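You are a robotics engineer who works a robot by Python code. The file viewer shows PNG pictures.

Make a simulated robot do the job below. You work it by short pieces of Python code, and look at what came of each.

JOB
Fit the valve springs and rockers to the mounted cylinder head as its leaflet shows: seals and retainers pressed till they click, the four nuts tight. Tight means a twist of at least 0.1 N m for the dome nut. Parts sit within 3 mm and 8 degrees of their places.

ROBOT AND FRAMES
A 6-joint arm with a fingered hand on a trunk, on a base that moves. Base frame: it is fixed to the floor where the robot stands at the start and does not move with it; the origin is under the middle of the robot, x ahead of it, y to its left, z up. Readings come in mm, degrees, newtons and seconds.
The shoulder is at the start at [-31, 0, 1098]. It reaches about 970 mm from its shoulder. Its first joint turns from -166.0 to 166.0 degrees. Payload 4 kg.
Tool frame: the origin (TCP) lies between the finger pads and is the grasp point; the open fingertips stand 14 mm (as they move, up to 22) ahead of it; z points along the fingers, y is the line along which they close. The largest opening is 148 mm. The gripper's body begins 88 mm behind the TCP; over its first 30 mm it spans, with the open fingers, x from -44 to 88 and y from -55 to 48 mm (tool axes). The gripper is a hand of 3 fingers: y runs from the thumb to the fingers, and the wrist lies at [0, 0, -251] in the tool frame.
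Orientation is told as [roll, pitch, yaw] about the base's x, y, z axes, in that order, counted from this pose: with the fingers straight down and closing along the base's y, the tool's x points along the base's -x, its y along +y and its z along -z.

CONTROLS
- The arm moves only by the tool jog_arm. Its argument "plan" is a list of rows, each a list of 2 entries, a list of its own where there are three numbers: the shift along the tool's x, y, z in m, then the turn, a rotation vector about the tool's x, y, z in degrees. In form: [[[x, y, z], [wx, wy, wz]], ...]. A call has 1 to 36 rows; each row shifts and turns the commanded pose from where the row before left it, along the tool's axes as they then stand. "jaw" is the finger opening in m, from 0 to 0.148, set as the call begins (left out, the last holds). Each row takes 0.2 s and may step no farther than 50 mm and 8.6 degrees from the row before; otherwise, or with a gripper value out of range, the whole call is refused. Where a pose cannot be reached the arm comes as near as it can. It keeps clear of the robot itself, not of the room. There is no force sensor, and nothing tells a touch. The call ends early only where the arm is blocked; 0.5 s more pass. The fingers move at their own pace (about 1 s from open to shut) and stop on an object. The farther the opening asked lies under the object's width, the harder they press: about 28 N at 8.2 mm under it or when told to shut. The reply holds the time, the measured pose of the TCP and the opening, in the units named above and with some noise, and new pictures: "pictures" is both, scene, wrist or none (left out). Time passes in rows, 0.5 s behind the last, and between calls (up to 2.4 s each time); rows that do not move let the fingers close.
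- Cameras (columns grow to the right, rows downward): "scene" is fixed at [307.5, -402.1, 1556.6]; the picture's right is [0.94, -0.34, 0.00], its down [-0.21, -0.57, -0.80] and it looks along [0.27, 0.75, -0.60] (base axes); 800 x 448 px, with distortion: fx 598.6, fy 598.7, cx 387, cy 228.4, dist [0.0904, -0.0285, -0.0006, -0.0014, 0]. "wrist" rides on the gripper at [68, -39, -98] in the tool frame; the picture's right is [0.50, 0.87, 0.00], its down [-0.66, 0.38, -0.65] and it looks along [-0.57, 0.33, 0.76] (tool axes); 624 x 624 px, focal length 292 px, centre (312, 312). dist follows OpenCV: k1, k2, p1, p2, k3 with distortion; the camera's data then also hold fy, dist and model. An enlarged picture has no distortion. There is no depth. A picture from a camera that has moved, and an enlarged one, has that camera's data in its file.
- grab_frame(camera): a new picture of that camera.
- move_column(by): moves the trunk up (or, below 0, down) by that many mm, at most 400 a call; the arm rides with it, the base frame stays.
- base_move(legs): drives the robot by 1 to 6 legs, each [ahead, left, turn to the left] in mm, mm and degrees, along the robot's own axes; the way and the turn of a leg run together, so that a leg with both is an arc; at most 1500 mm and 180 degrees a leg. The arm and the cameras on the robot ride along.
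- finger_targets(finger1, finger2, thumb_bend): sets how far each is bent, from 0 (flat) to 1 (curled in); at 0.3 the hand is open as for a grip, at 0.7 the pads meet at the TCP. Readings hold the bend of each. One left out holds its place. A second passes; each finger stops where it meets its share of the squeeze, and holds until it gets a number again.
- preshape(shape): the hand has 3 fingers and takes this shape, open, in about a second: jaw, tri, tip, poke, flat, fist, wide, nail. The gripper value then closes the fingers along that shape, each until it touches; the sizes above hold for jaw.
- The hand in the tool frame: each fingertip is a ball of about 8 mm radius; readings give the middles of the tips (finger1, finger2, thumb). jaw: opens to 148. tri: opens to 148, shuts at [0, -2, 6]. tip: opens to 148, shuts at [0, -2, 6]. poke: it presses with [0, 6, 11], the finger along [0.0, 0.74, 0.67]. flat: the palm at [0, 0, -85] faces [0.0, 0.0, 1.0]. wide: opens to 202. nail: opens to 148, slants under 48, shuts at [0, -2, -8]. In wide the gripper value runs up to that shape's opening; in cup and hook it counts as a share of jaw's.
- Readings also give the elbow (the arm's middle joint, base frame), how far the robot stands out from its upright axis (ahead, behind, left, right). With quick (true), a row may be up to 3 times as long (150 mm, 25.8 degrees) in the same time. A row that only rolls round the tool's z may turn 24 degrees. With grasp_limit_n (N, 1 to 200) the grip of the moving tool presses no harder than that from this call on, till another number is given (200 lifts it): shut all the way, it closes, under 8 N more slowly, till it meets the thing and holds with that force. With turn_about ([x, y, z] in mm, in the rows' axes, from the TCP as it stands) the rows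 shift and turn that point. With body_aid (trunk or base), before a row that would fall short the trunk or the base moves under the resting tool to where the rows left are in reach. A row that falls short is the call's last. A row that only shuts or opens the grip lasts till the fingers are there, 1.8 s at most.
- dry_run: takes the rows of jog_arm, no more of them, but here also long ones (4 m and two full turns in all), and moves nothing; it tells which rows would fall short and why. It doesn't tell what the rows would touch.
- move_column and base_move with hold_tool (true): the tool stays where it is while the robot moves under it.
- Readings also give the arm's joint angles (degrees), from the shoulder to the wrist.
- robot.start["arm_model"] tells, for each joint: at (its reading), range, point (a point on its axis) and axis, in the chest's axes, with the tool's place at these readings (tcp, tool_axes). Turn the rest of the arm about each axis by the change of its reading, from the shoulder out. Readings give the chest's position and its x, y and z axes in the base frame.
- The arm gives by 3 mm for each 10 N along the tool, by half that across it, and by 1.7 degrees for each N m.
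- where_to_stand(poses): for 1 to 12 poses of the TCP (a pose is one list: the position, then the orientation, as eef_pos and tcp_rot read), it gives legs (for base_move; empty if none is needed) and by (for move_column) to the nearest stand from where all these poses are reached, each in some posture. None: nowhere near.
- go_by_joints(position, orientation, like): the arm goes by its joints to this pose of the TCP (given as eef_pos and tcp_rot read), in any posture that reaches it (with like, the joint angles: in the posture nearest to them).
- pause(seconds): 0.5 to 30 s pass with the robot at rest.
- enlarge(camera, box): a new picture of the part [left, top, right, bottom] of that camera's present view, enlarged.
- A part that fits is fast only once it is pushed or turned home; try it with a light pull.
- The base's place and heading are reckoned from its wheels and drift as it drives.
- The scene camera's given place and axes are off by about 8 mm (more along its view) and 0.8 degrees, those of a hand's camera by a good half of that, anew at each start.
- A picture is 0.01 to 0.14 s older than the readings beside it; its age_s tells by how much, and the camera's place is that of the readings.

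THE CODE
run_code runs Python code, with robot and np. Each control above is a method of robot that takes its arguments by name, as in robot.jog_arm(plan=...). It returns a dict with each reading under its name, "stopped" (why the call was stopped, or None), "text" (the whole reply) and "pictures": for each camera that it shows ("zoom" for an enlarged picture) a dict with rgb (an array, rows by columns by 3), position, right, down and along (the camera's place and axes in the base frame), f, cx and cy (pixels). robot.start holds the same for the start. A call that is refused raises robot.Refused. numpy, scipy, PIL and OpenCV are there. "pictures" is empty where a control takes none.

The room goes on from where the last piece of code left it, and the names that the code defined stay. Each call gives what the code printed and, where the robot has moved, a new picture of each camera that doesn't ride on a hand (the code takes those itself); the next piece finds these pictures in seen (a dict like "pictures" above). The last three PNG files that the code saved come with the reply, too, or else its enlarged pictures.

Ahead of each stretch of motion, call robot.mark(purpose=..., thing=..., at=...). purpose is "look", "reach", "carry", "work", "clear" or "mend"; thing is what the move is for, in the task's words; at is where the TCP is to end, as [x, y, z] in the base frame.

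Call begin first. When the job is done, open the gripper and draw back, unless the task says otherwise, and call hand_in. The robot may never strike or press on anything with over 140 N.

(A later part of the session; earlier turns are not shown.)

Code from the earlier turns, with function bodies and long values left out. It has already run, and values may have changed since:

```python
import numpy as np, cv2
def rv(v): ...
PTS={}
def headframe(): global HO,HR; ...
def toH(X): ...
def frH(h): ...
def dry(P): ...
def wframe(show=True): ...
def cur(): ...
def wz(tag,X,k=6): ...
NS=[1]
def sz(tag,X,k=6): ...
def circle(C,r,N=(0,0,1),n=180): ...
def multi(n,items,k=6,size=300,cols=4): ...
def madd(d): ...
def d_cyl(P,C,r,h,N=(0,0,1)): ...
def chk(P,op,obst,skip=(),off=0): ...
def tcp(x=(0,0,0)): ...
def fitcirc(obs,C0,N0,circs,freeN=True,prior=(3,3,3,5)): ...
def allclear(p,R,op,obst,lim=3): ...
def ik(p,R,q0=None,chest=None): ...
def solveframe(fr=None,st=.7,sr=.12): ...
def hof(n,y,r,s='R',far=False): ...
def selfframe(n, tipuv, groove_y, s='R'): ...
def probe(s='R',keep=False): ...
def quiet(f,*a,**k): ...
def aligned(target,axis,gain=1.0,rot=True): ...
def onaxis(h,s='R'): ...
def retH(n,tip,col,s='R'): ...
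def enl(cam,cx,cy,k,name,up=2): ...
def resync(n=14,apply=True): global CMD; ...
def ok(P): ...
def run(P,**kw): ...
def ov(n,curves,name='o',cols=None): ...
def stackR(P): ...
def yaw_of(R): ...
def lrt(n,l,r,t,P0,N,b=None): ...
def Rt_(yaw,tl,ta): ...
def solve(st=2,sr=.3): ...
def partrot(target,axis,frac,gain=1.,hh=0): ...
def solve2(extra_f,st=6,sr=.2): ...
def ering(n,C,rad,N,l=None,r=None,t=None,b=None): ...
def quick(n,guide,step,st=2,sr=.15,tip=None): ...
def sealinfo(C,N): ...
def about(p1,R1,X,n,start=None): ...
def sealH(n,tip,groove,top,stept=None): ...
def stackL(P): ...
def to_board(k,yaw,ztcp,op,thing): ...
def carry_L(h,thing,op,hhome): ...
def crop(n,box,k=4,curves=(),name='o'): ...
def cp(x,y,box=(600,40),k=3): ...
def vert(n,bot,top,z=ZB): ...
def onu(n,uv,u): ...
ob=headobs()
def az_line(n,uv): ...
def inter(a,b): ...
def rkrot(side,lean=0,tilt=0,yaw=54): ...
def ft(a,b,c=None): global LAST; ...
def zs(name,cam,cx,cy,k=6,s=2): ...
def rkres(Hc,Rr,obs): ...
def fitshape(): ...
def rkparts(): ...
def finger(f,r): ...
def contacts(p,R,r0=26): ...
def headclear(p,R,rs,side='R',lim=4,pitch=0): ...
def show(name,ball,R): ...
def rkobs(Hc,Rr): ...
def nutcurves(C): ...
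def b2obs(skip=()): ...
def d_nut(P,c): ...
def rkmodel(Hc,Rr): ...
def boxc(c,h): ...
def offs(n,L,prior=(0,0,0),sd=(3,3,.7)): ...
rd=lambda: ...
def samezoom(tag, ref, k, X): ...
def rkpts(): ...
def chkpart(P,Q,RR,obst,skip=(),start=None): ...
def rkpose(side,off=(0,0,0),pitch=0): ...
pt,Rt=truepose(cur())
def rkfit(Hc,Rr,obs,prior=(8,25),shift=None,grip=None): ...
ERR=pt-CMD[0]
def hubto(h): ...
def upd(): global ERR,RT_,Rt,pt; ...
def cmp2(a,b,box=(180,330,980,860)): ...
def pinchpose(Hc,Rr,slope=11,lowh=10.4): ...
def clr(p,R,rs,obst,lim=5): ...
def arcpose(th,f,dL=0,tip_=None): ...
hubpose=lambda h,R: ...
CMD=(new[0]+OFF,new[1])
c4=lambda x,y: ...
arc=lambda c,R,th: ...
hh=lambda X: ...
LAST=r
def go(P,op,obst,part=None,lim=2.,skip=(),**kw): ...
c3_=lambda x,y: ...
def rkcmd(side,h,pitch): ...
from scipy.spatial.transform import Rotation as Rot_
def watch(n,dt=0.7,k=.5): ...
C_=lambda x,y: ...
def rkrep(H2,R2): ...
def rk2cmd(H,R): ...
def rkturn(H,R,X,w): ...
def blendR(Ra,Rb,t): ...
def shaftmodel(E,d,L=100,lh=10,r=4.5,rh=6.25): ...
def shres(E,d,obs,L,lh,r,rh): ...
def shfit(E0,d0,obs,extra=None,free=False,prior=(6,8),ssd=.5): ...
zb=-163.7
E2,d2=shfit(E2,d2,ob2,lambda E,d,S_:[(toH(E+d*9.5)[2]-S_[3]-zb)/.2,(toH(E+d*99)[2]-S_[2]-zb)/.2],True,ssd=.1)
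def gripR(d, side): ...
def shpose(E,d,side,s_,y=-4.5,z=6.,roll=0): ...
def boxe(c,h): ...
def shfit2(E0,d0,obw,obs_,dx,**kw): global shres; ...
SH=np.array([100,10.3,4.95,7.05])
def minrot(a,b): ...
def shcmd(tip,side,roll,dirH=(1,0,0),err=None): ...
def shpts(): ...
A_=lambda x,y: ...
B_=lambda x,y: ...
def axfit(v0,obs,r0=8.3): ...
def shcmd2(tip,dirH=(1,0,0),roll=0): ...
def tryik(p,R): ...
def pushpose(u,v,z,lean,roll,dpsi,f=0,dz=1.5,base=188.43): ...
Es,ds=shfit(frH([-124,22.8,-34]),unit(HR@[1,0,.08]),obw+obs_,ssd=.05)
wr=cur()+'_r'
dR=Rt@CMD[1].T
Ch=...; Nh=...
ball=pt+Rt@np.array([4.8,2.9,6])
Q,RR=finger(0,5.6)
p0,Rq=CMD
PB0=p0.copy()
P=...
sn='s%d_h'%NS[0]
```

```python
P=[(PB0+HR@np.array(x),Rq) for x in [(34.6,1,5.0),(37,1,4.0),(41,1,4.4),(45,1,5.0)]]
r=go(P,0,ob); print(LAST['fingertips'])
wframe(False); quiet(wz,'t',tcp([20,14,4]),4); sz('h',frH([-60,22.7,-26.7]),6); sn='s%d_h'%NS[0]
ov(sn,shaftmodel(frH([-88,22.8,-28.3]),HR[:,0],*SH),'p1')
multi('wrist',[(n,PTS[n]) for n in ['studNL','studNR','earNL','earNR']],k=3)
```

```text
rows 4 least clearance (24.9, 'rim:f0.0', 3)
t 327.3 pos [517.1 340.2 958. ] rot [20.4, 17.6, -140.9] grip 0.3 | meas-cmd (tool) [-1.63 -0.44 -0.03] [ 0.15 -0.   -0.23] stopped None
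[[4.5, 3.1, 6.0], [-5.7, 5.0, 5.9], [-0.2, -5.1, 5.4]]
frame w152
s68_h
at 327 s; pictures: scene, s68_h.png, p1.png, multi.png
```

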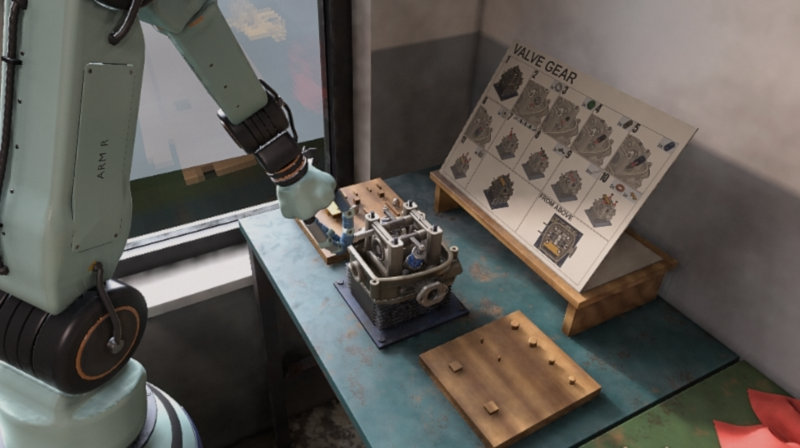

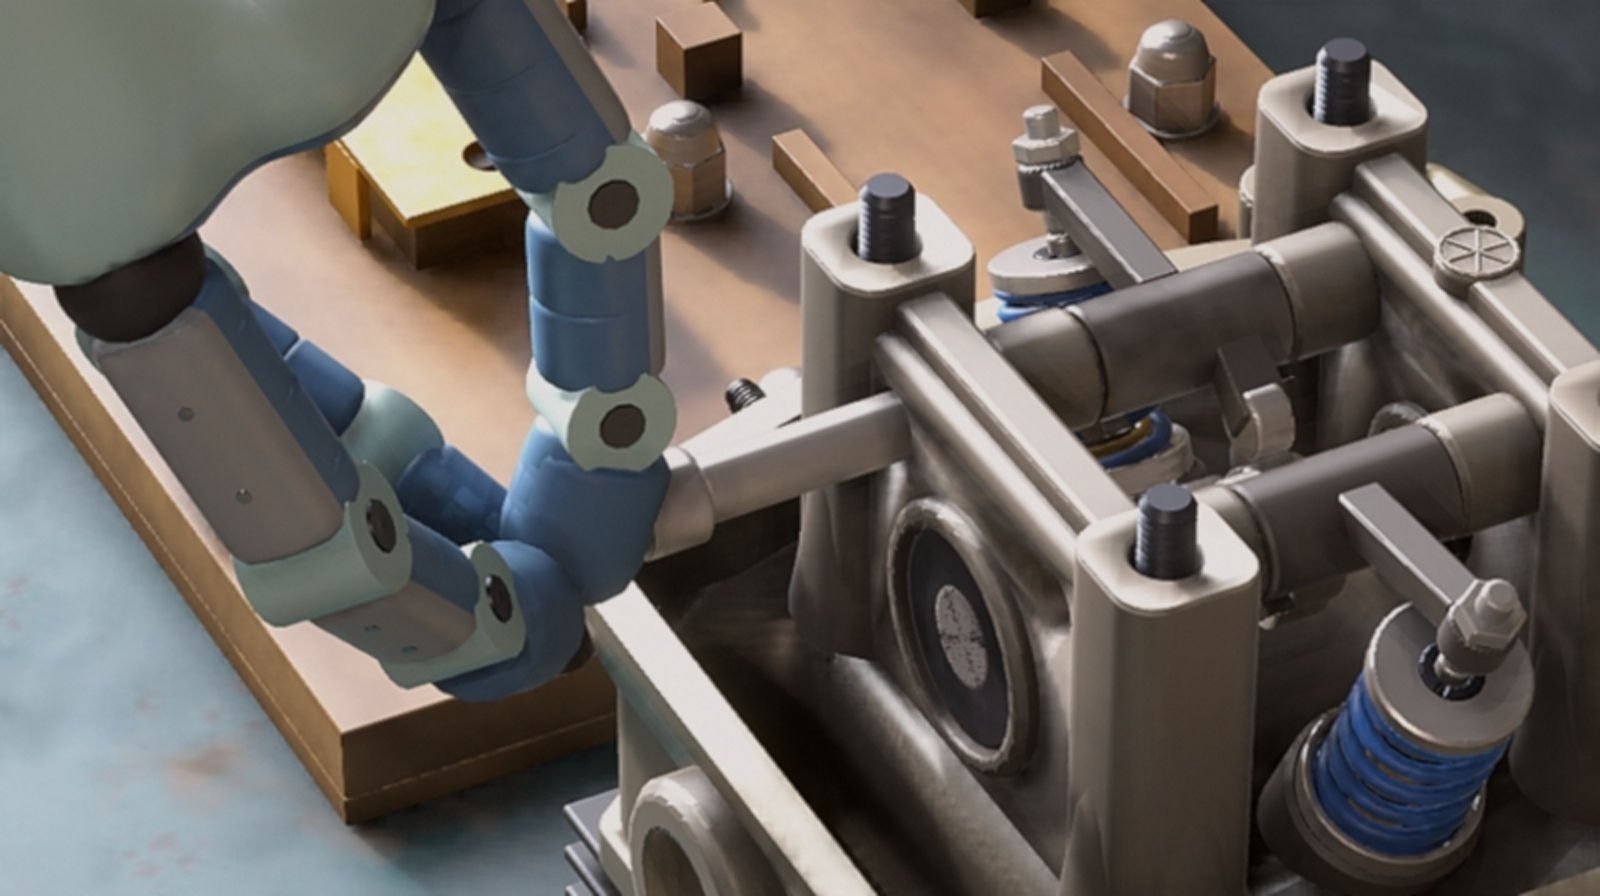

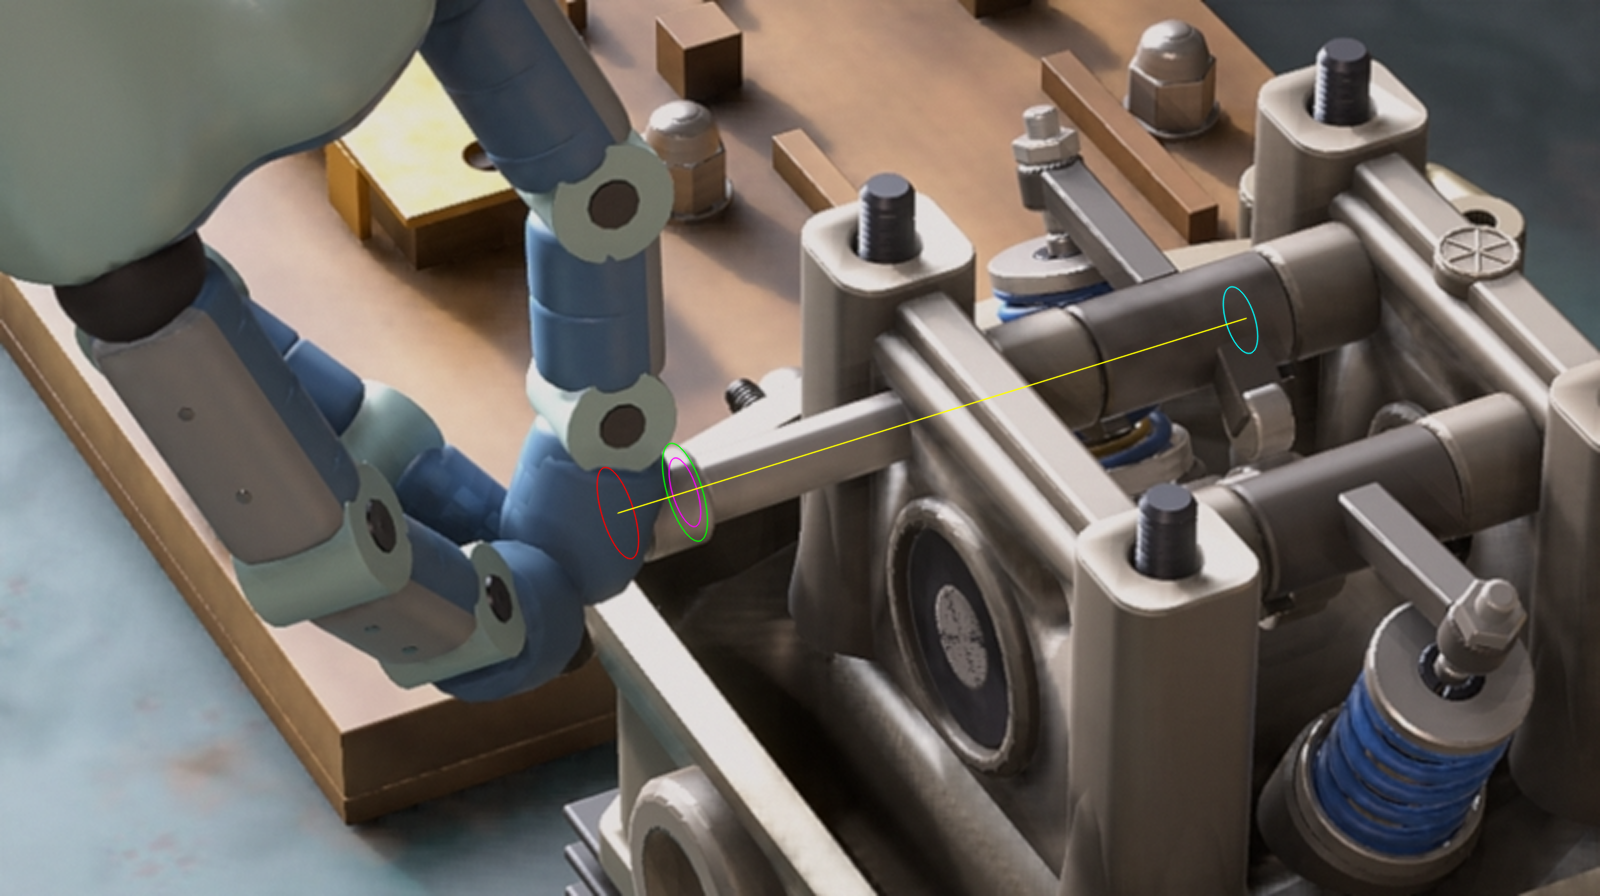

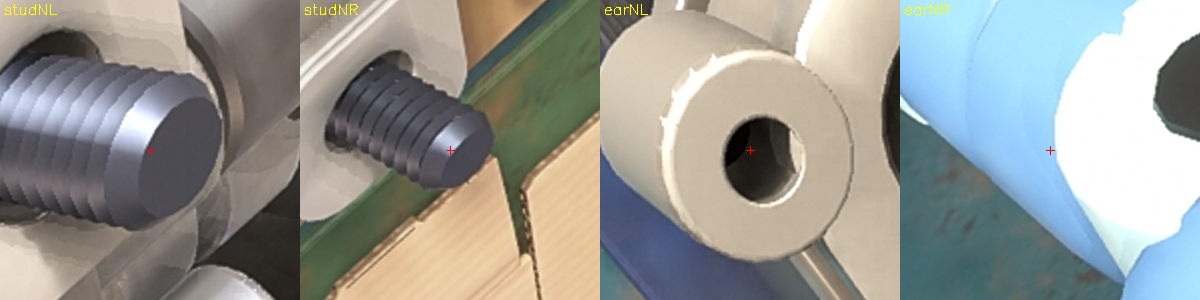

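```python
madd({'studNL':(180,157),'studNR':(468,155),'earNL':(764,161)}); upd()
print('ball',toH(pt+Rt@np.array([4.8,2.9,6])).round(1))
P=[(PB0+HR@np.array(x),Rq) for x in [(47.5,1,5.3),(50,1,5.5),(53,1,5.6)]]
r=go(P,0,ob); print(LAST['fingertips'])
sz('h',frH([-60,22.7,-26.7]),6); sn='s%d_h'%NS[0]
ov(sn,shaftmodel(frH([-79,22.8,-28.3]),HR[:,0],*SH),'p1')
```

```text
w152 [-0.07 -0.36 -0.09 -1.    0.74 -1.83] res px [ 1.  0. -1.  1.  0. -1.]
true-cmd (head frame) [-0.41  0.68 -1.69] hub [-82.35  -3.47 -43.93]
ball [-98.5  23.8 -29.3]
rows 3 least clearance (21.1, 'rim:f2.0', 2)
t 328.2 pos [524.9 342.  958.8] rot [20.4, 17.6, -140.8] grip 0.3 | meas-cmd (tool) [-1.28 -0.93 -0.31] [ 0.18  0.03 -0.32] stopped None
[[4.5, 3.1, 6.0], [-5.7, 5.0, 5.9], [-0.2, -5.1, 5.4]]
s69_h
at 328 s; pictures: scene, s69_h.png, p1.png
```

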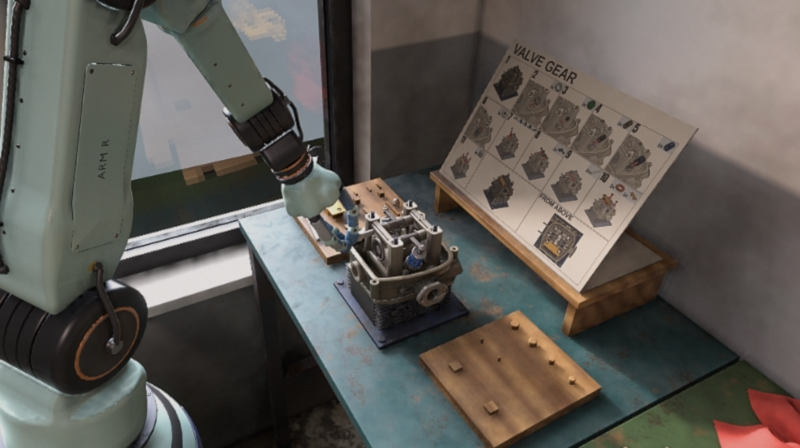

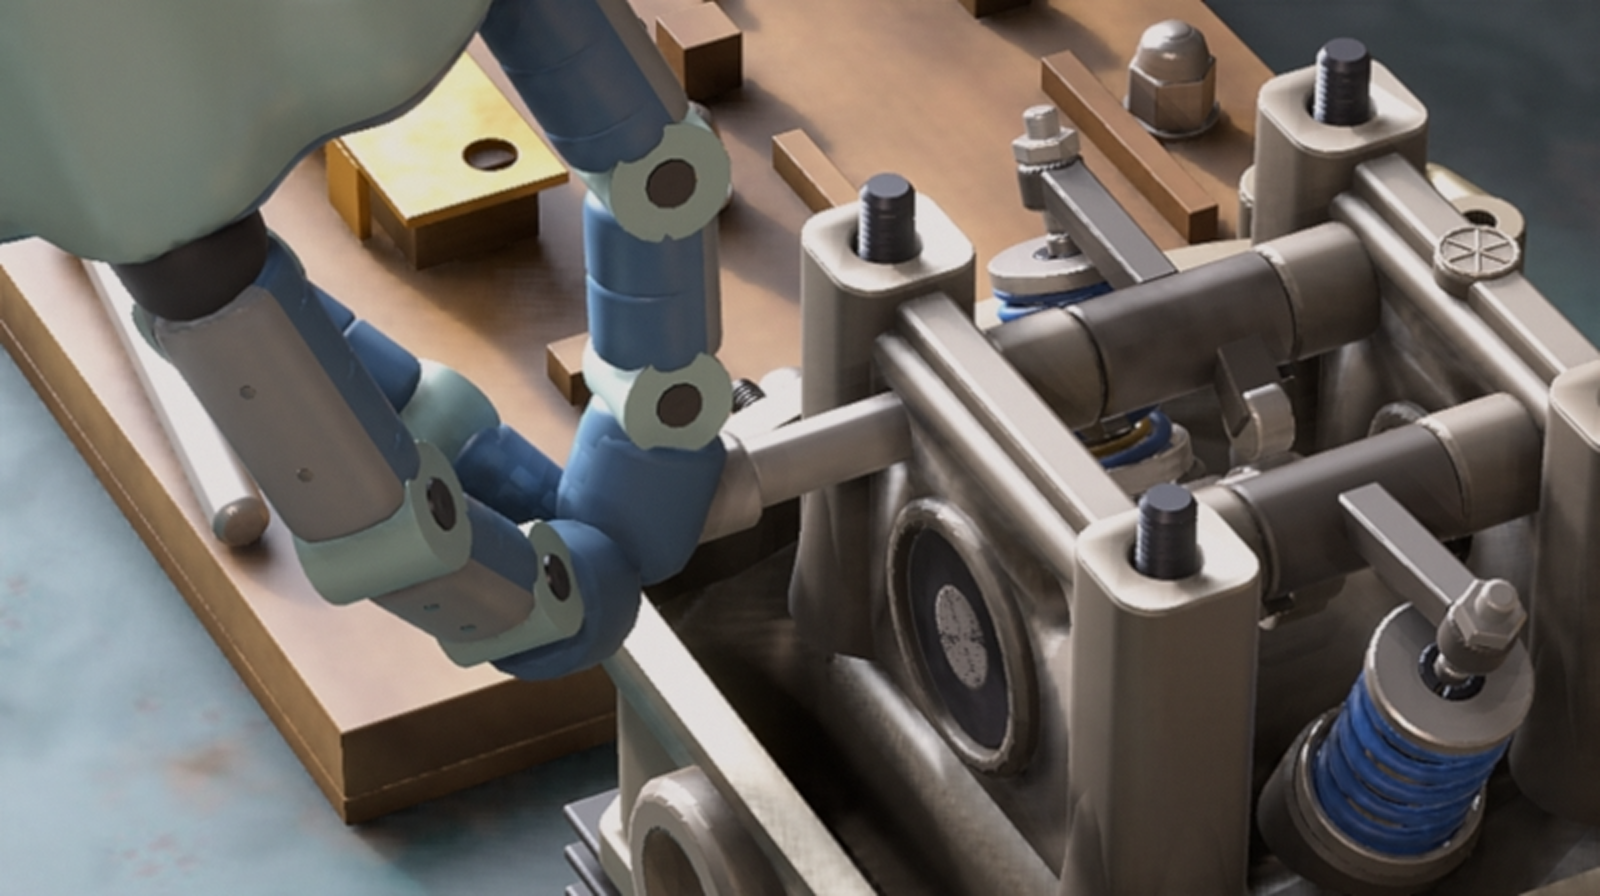

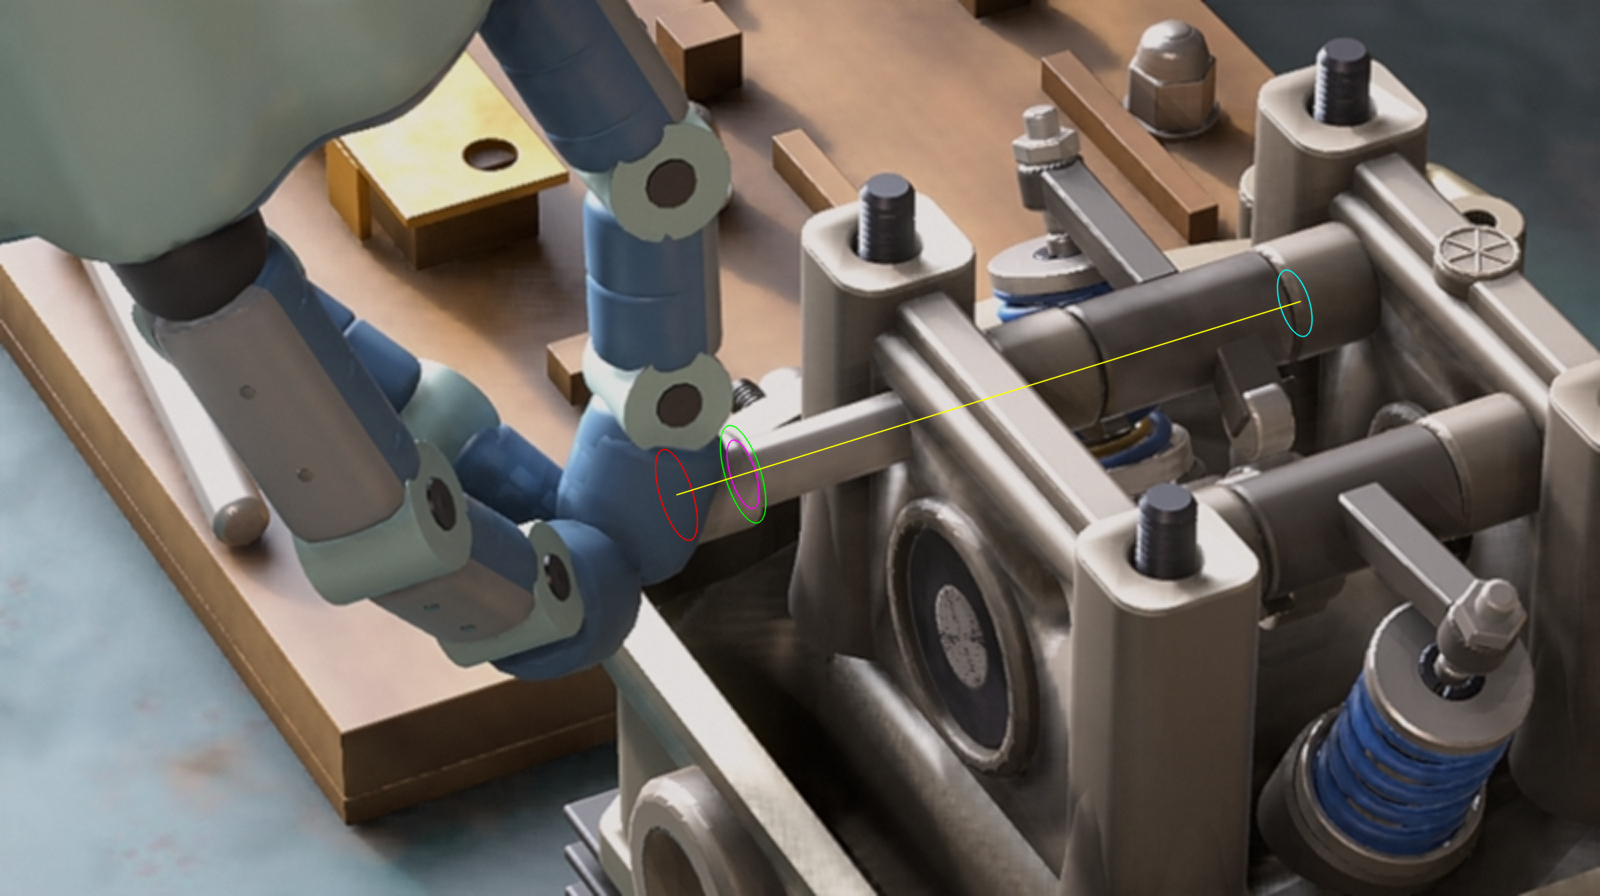

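```python
P=[(PB0+HR@np.array(x),Rq) for x in [(58,.6,5.8),(65,0,5.9),(72,-.4,6),(76,-.5,6),(78.5,-.5,6)]]
print(clr(P[-1][0]+ERR+HR[:,0]*2.5,dR@Rq,[5.6,7.5,5.1],ob,5))
robot.mark(purpose='work',thing='first rocker shaft',at=[float(x) for x in P[-1][0]])
r=run(P); print(LAST['fingertips'])
wframe(False); quiet(wz,'t',tcp([20,14,4]),4); sz('h',frH([-50,22.7,-26.7]),6); sn='s%d_h'%NS[0]
crop(sn,(600,280,1000,600),3.5,shaftmodel(frH([-54,22.8,-28.3]),HR[:,0],*SH)[:3],'p1')
```

```text
['towerNL f0.0 1.7', 'wall-1 f0.0 0.7']
t 329.7 pos [550.5 343.5 959.2] rot [20.4, 17.6, -140.9] grip 0.3 | meas-cmd (tool) [-1.61 -0.25 -0.17] [ 0.15 -0.   -0.23] stopped None
[[4.5, 3.1, 6.0], [-5.7, 5.0, 5.9], [-0.2, -5.1, 5.4]]
frame w153
s70_h
at 330 s; pictures: scene, w153_t.png, s70_h.png, p1.png
```

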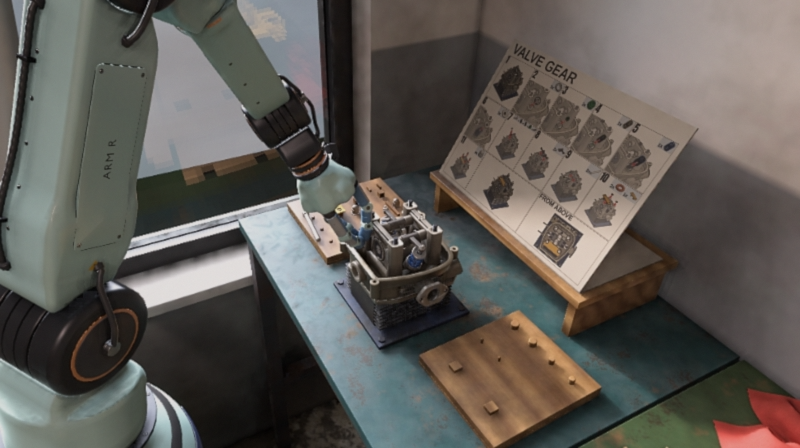

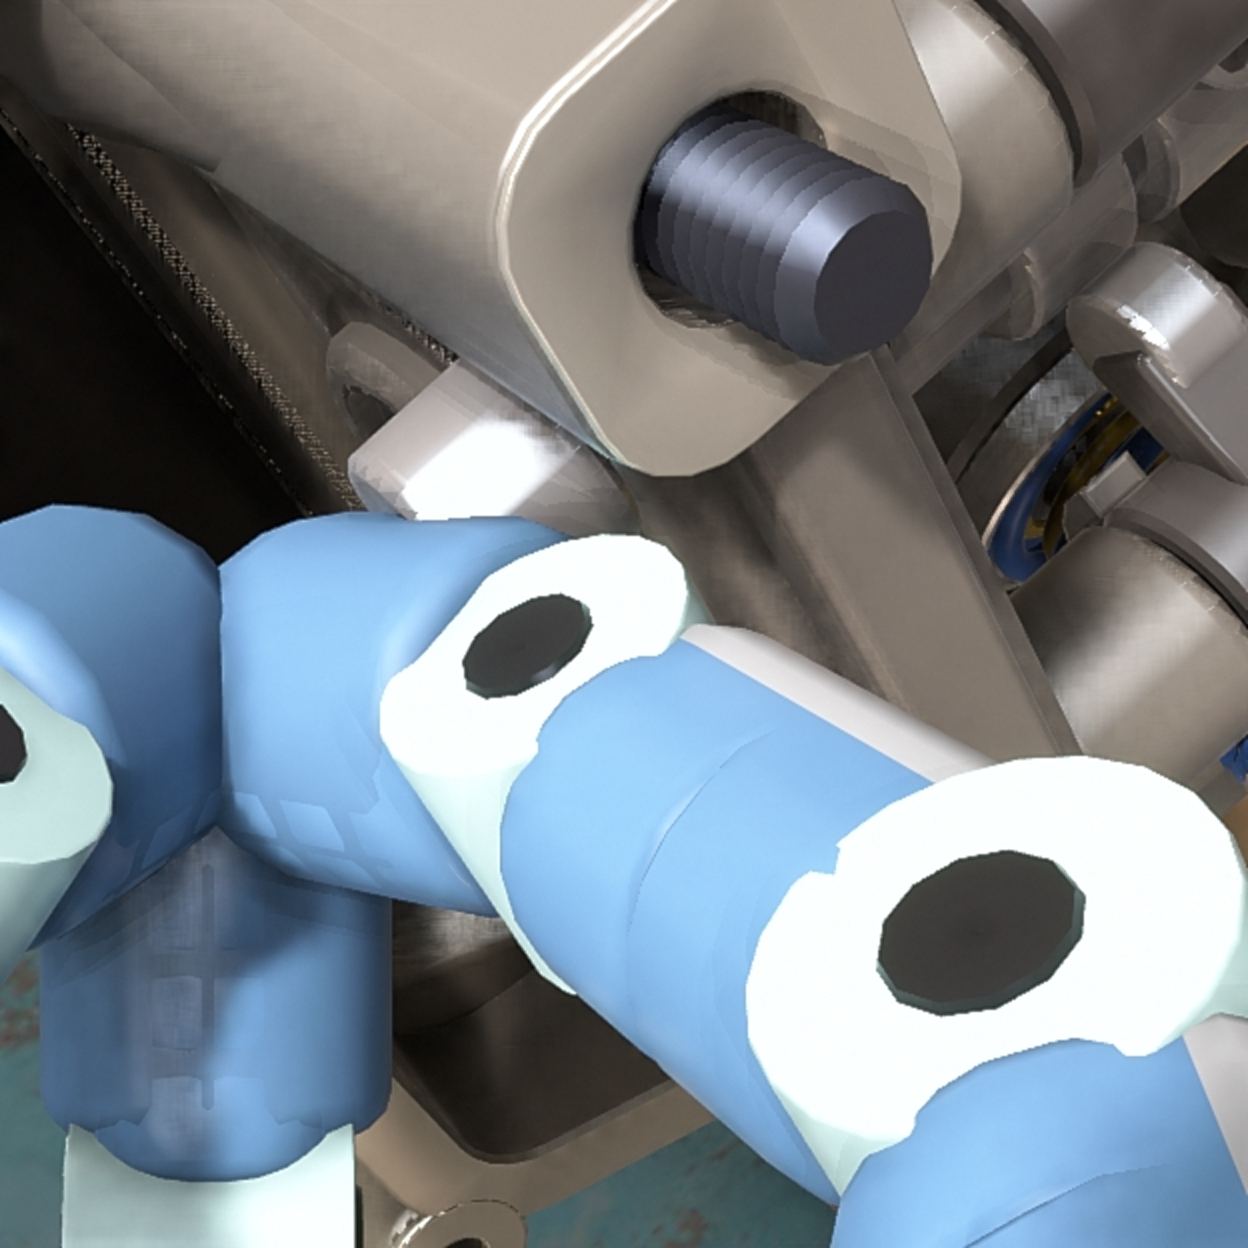

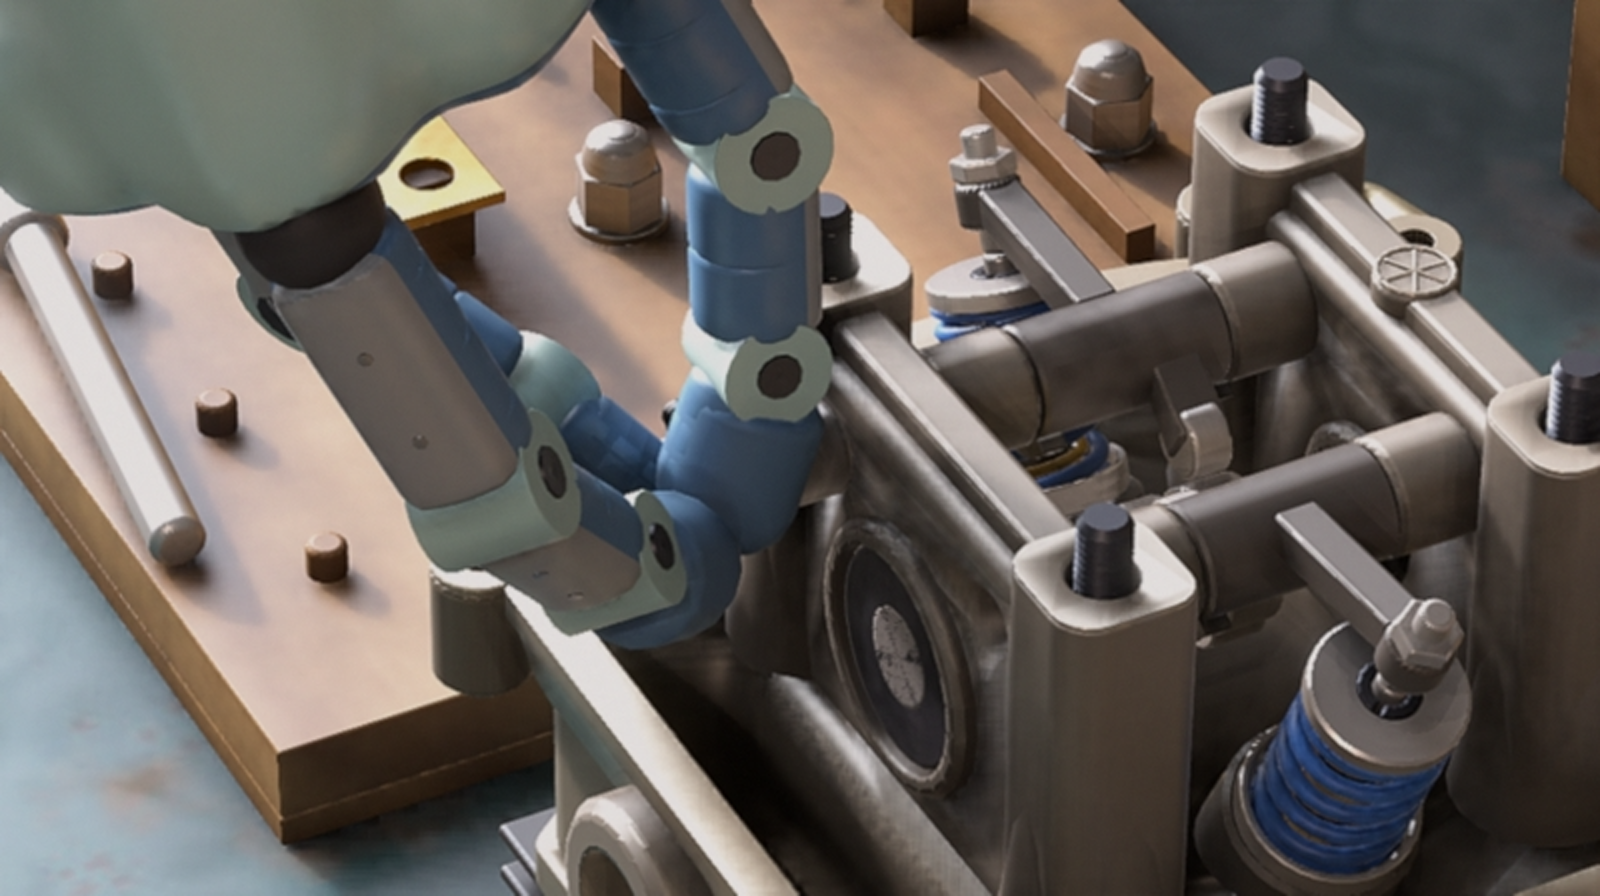

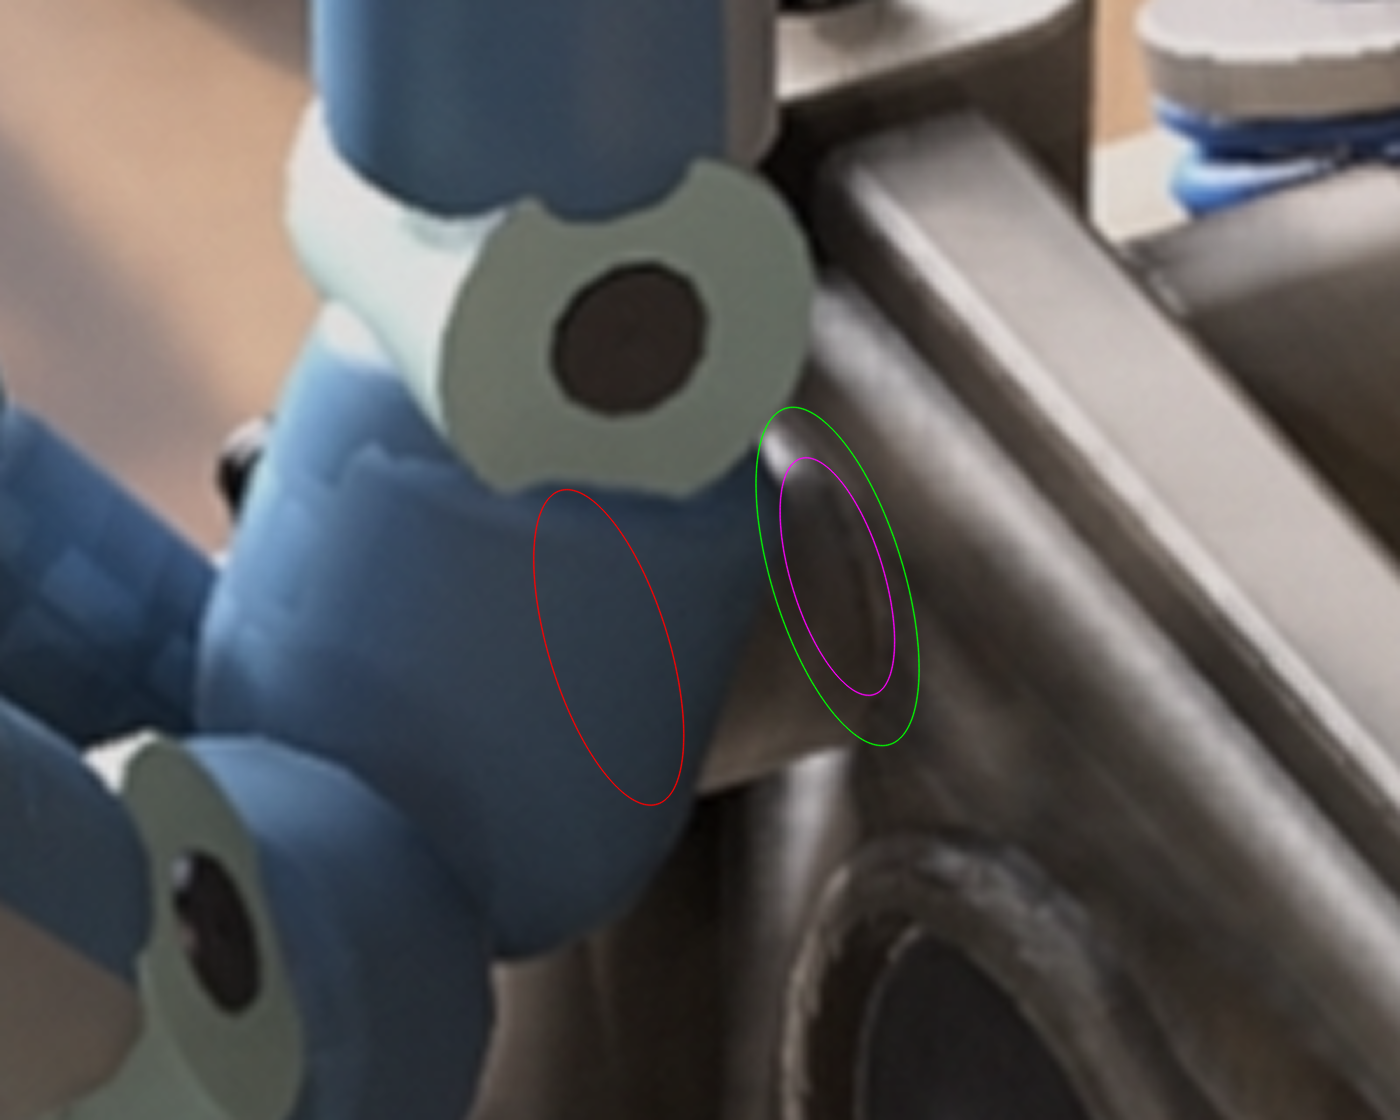

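```python
P=[(PB0+HR@np.array(x),Rq) for x in [(80,-.5,6),(81.5,-.5,6)]]
r=run(P); print(LAST['fingertips'])
wframe(False); quiet(wz,'t',tcp([20,14,4]),4); sz('h',frH([-50,22.7,-26.7]),6); sn='s%d_h'%NS[0]
crop(sn,(600,280,1000,600),3.5,shaftmodel(frH([-54,22.8,-28.3]),HR[:,0],*SH)[:3],'p1')
```

```text
t 330.2 pos [550.1 344.2 959.4] rot [20.5, 17.6, -140.9] grip 0.3 | meas-cmd (tool) [-3.9  -2.09 -1.86] [ 0.05 -0.   -0.23] stopped None
[[3.8, 3.7, 5.9], [-6.4, 2.5, 6.7], [-0.2, -5.1, 5.4]]
frame w154
s71_h
at 330 s; pictures: scene, w154_t.png, s71_h.png, p1.png
```

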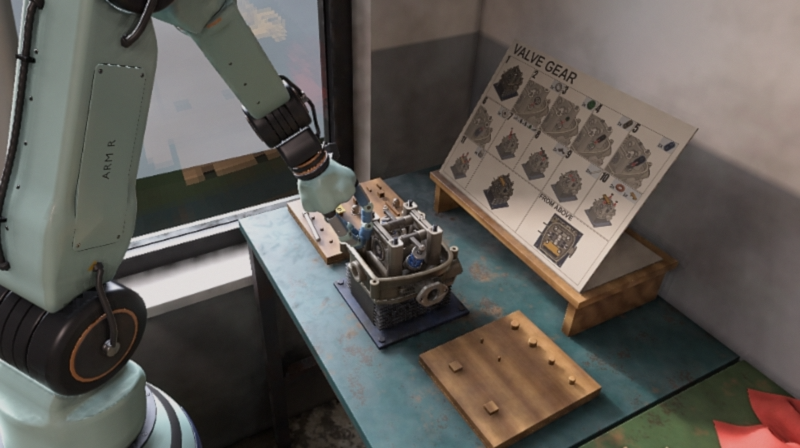

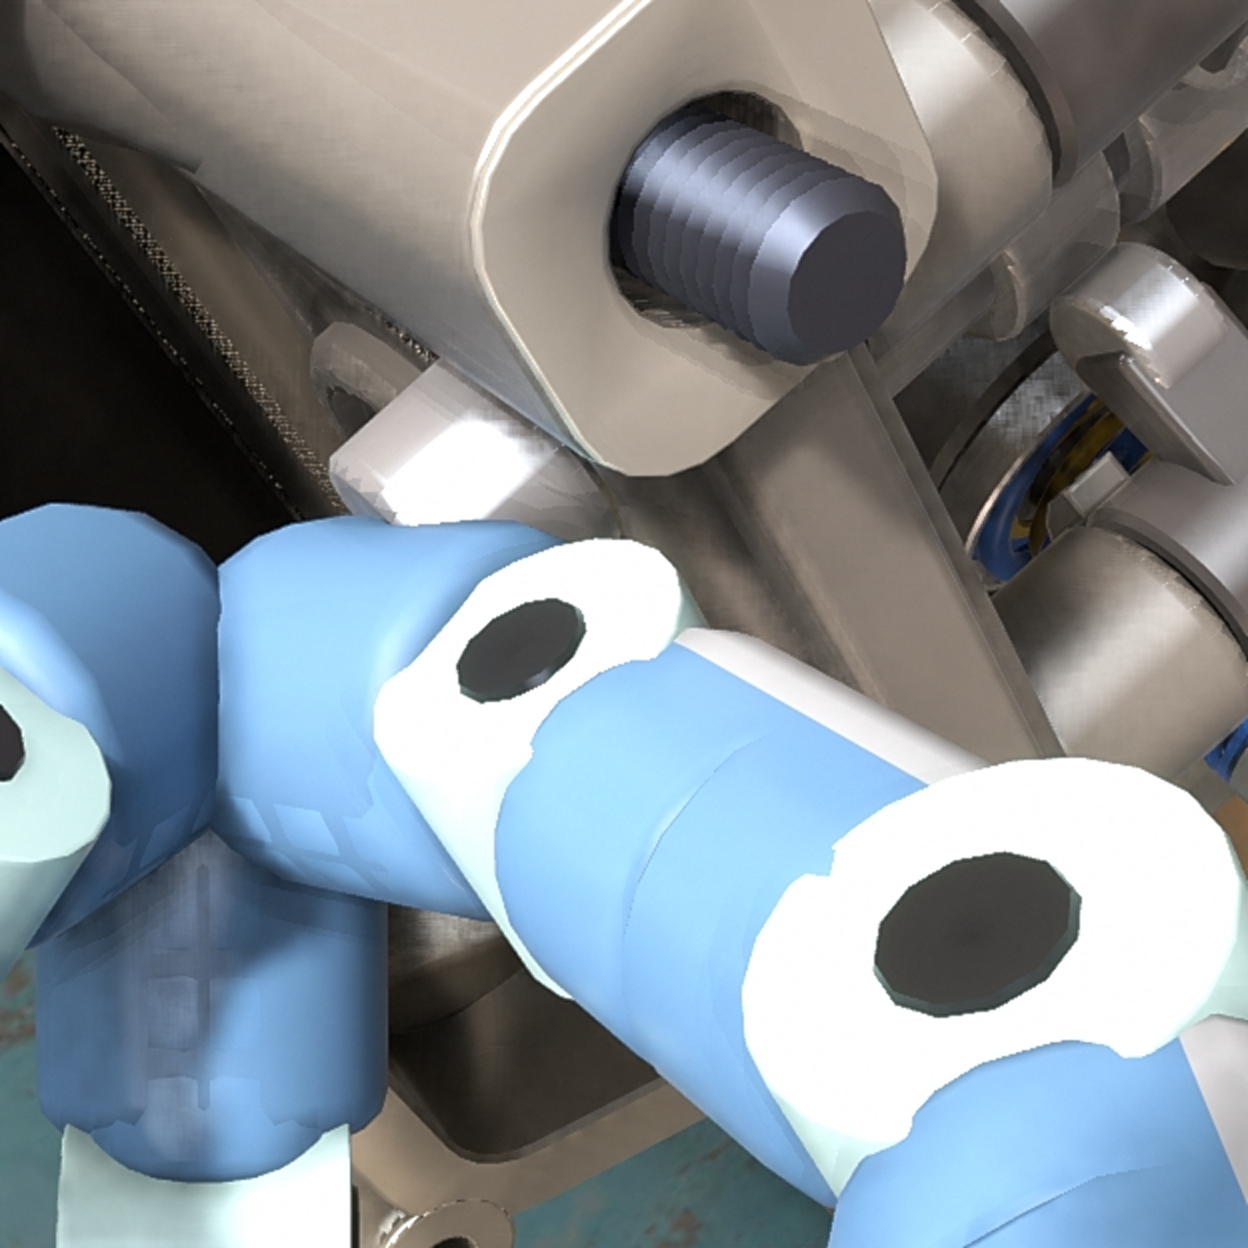

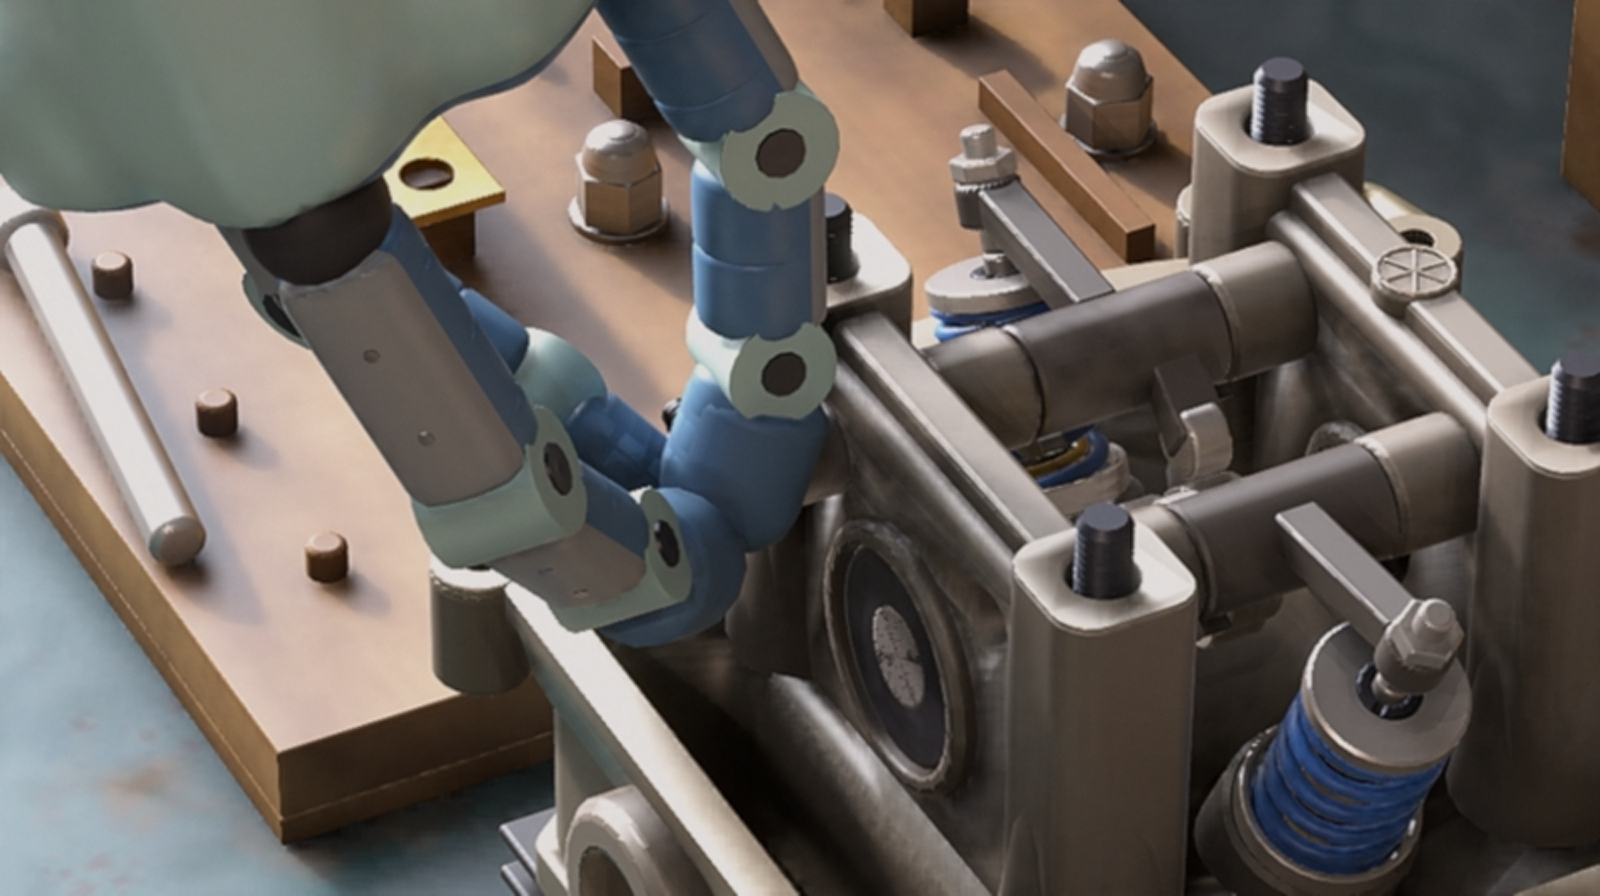

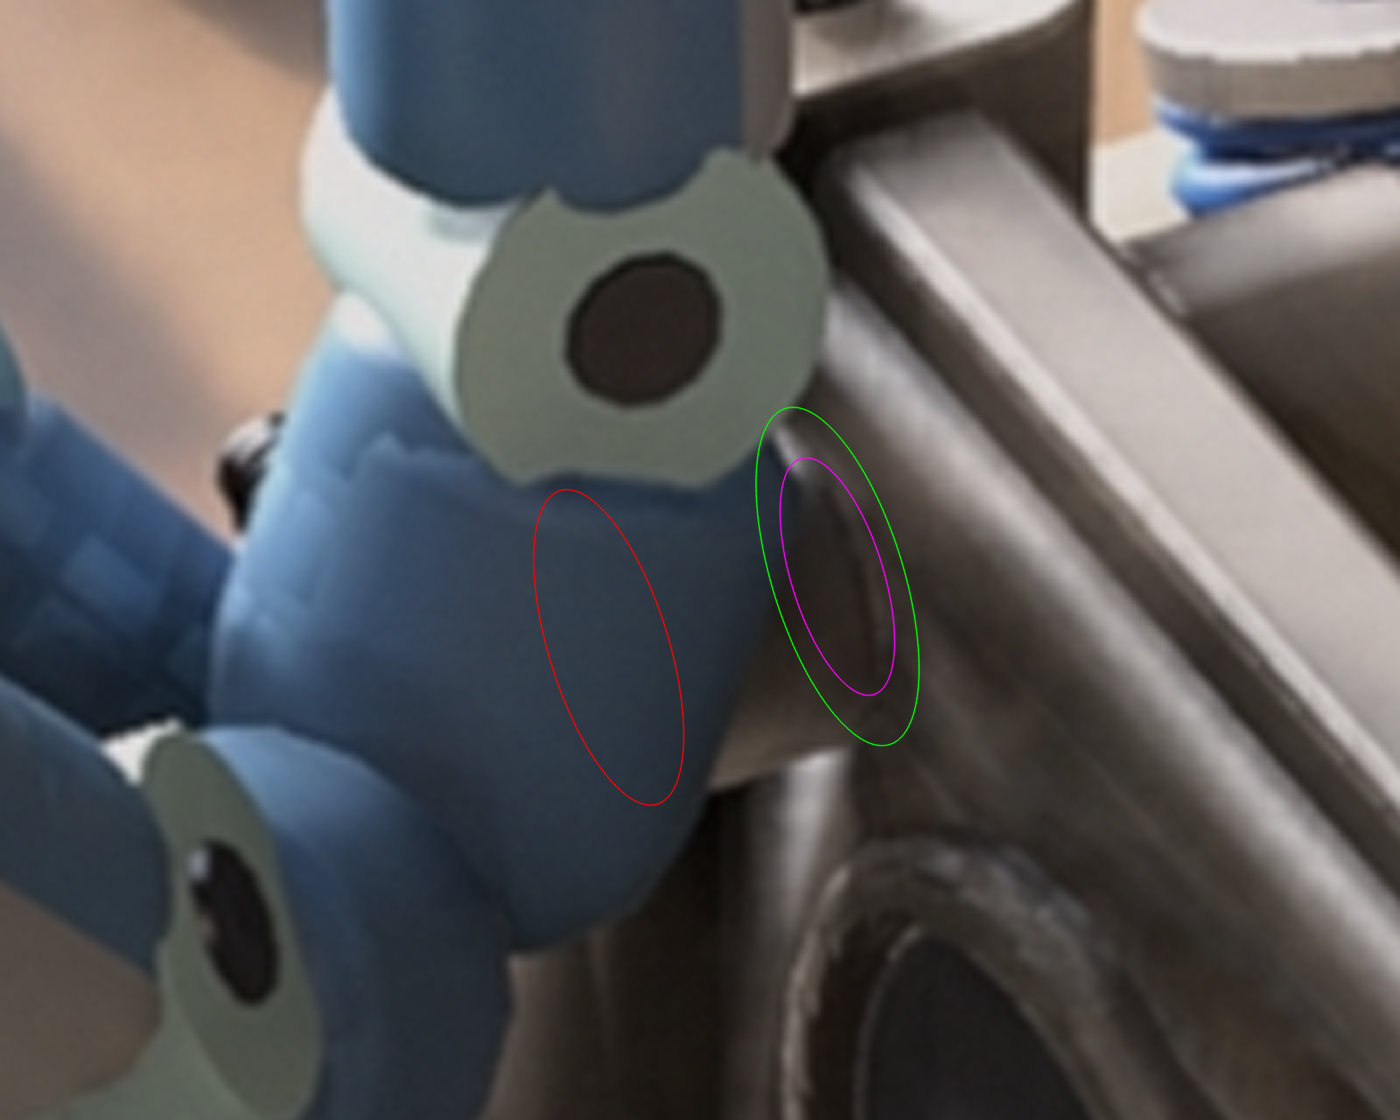

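```python
ob['shaftL']=lambda P:d_cyl(P,frH([-55,22.85,-28]),7.05,10.3,HR[:,0])
obx={**ob,**b2obs(('shaft1','shaft2'))}
for s_ in (28,30,32,34):
    pg,Rg=shpose(E2,d2,-1,s_,-4.7,8.6); print(s_,toH(pg).round(1),(toH(pg+Rg[:,2]*6)[2]-zb).round(1),allclear(pg,Rg,24,obx,3),clr(pg,Rg,[9,9,14],obx,3),ik(pg,Rg,[-50,40,0,90,0,50,-130])[0])
pg,Rg=shpose(E2,d2,-1,32,-4.7,8.6); ph=pg-Rg[:,2]*20
def spin(pts,Ra,total,n):
    """n rows along the polyline pts (smoothed), rolling about the tool's z by total degrees"""
    from scipy.interpolate import make_interp_spline
    pts=np.array(pts); s=np.r_[0,np.cumsum(np.linalg.norm(np.diff(pts,axis=0),axis=1))]; sp=make_interp_spline(s/s[-1],pts,k=min(2,len(pts)-1))
    wt=np.minimum(1,np.minimum(np.arange(1,n+1),np.arange(n,0,-1))/2.); a=np.cumsum(wt)/wt.sum()
    return [(sp((i+1)/n),Ra@rv([0,0,total*a[i]])) for i in range(n)]
p0,Rq=CMD
Ra=Rg@rv([0,0,215])   # the same tool axis, 215 degrees of roll before the grip
print(yaw_of(Ra),yaw_of(Rg),Rot_.from_matrix(Rq.T@Ra).as_rotvec(degrees=True).round(1))
pm=p0+HR@[-42,22,22]
P=[(p0+HR@[-4,0,0],Rq)]+[(p0+HR@np.array(x),blendR(Rq,Ra,t)) for x,t in (((-12,1,2),.2),((-22,5,7),.4),((-31,13,13),.6),((-37,26,17),.8),((-40,42,18),1))]
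P+=spin([P[-1][0],frH([-105,170,-25]),ph+[0,0,45]],Ra,-215,11)+[(ph+[0,0,h],Rg) for h in (25,11,3,0)]
print(chk(P,24,{**ob,**b2obs(('shaft1',))},()),quiet(dry,P)['text'][:200])
for q in P[::3]: print(toH(q[0]).round(),end=' ')
```

```text
28 [ -70.6  270.4 -148.6] 9.1 ['peg2:f2.0 1.0', 'board2:f2.0 1.1'] ['board2 f0.3 -1.1', 'board2 f1.3 -0.7', 'peg2 f2.0 1.4', 'board2 f2.3 -0.9'] [ -51.6   43.9    0.    87.3   -8.9   42.5 -124. ]
30 [ -70.8  268.4 -148.6] 9.1 ['peg2:f2.0 2.8', 'board2:f2.0 1.1'] ['board2 f0.3 -1.1', 'board2 f1.3 -0.7', 'board2 f2.3 -0.9'] [ -51.5   43.7    0.    87.7   -8.9   42.3 -124.1]
32 [ -71.   266.4 -148.7] 9.0 ['board2:f2.0 1.0'] ['board2 f0.3 -1.2', 'board2 f1.3 -0.8', 'board2 f2.3 -1.0'] [ -51.3   43.5    0.    88.1   -8.9   42.1 -124.2]
34 [ -71.3  264.4 -148.7] 9.0 ['board2:f2.0 1.0'] ['board2 f0.3 -1.2', 'board2 f1.3 -0.8', 'board2 f2.3 -1.0'] [ -51.2   43.3    0.    88.5   -9.    41.9 -124.3]
-123.07318270996859 91.93573842347897 [ 24.  -13.2 -20.5]
rows 21 least clearance (-7.4, 'shaftL:f0.0', 0)
-7.4 every row is in reach
fingertips at the last pose, as now bent (base frame): [[512.0, 580.0, 848.0], [513.0, 590.0, 848.0], [521.0, 584.0, 848.0]]
[-73.  23. -24.] [-100.   36.  -11.] [-110.   86.   -7.] [-108.  147.  -17.] [-98. 201. -39.] [-79. 251. -71.] [ -71.  266. -118.]
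at 330 s; pictures: scene
```

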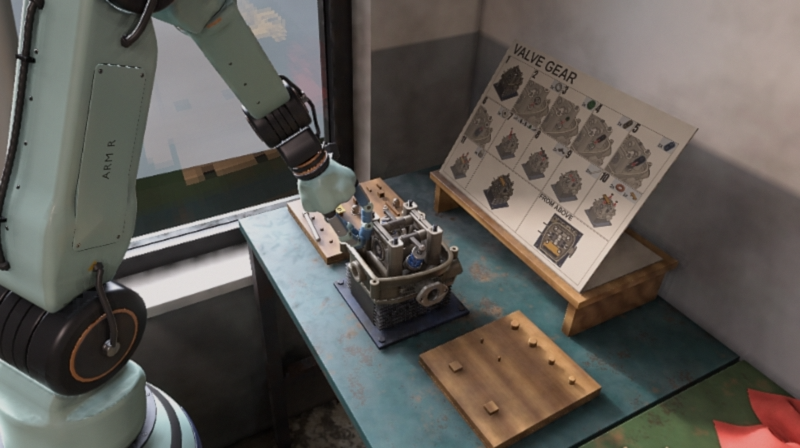

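```python
o2={**ob,**b2obs(('shaft1',))}
print(chk(P[1:],0,{k:v for k,v in o2.items() if k!='shaftL'},()))
robot.mark(purpose='reach',thing='second rocker shaft',at=[float(x) for x in ph])
r=run(P); print(LAST['joint angles'])
wframe(True); sz('h',frH([-50,22.7,-26.7]),6)
```

```text
rows 20 least clearance (1.2, 'wall-1:f0.0', 0)
1.2
Traceback (most recent call last):
  File "code340", line 4, in <module>
    r=run(P); print(LAST['joint angles'])
  File "code119", line 6, in run
    r=_run(P,**kw)
Refused: row 7 steps farther than a row can; nothing moved
at 330 s; pictures: scene
```

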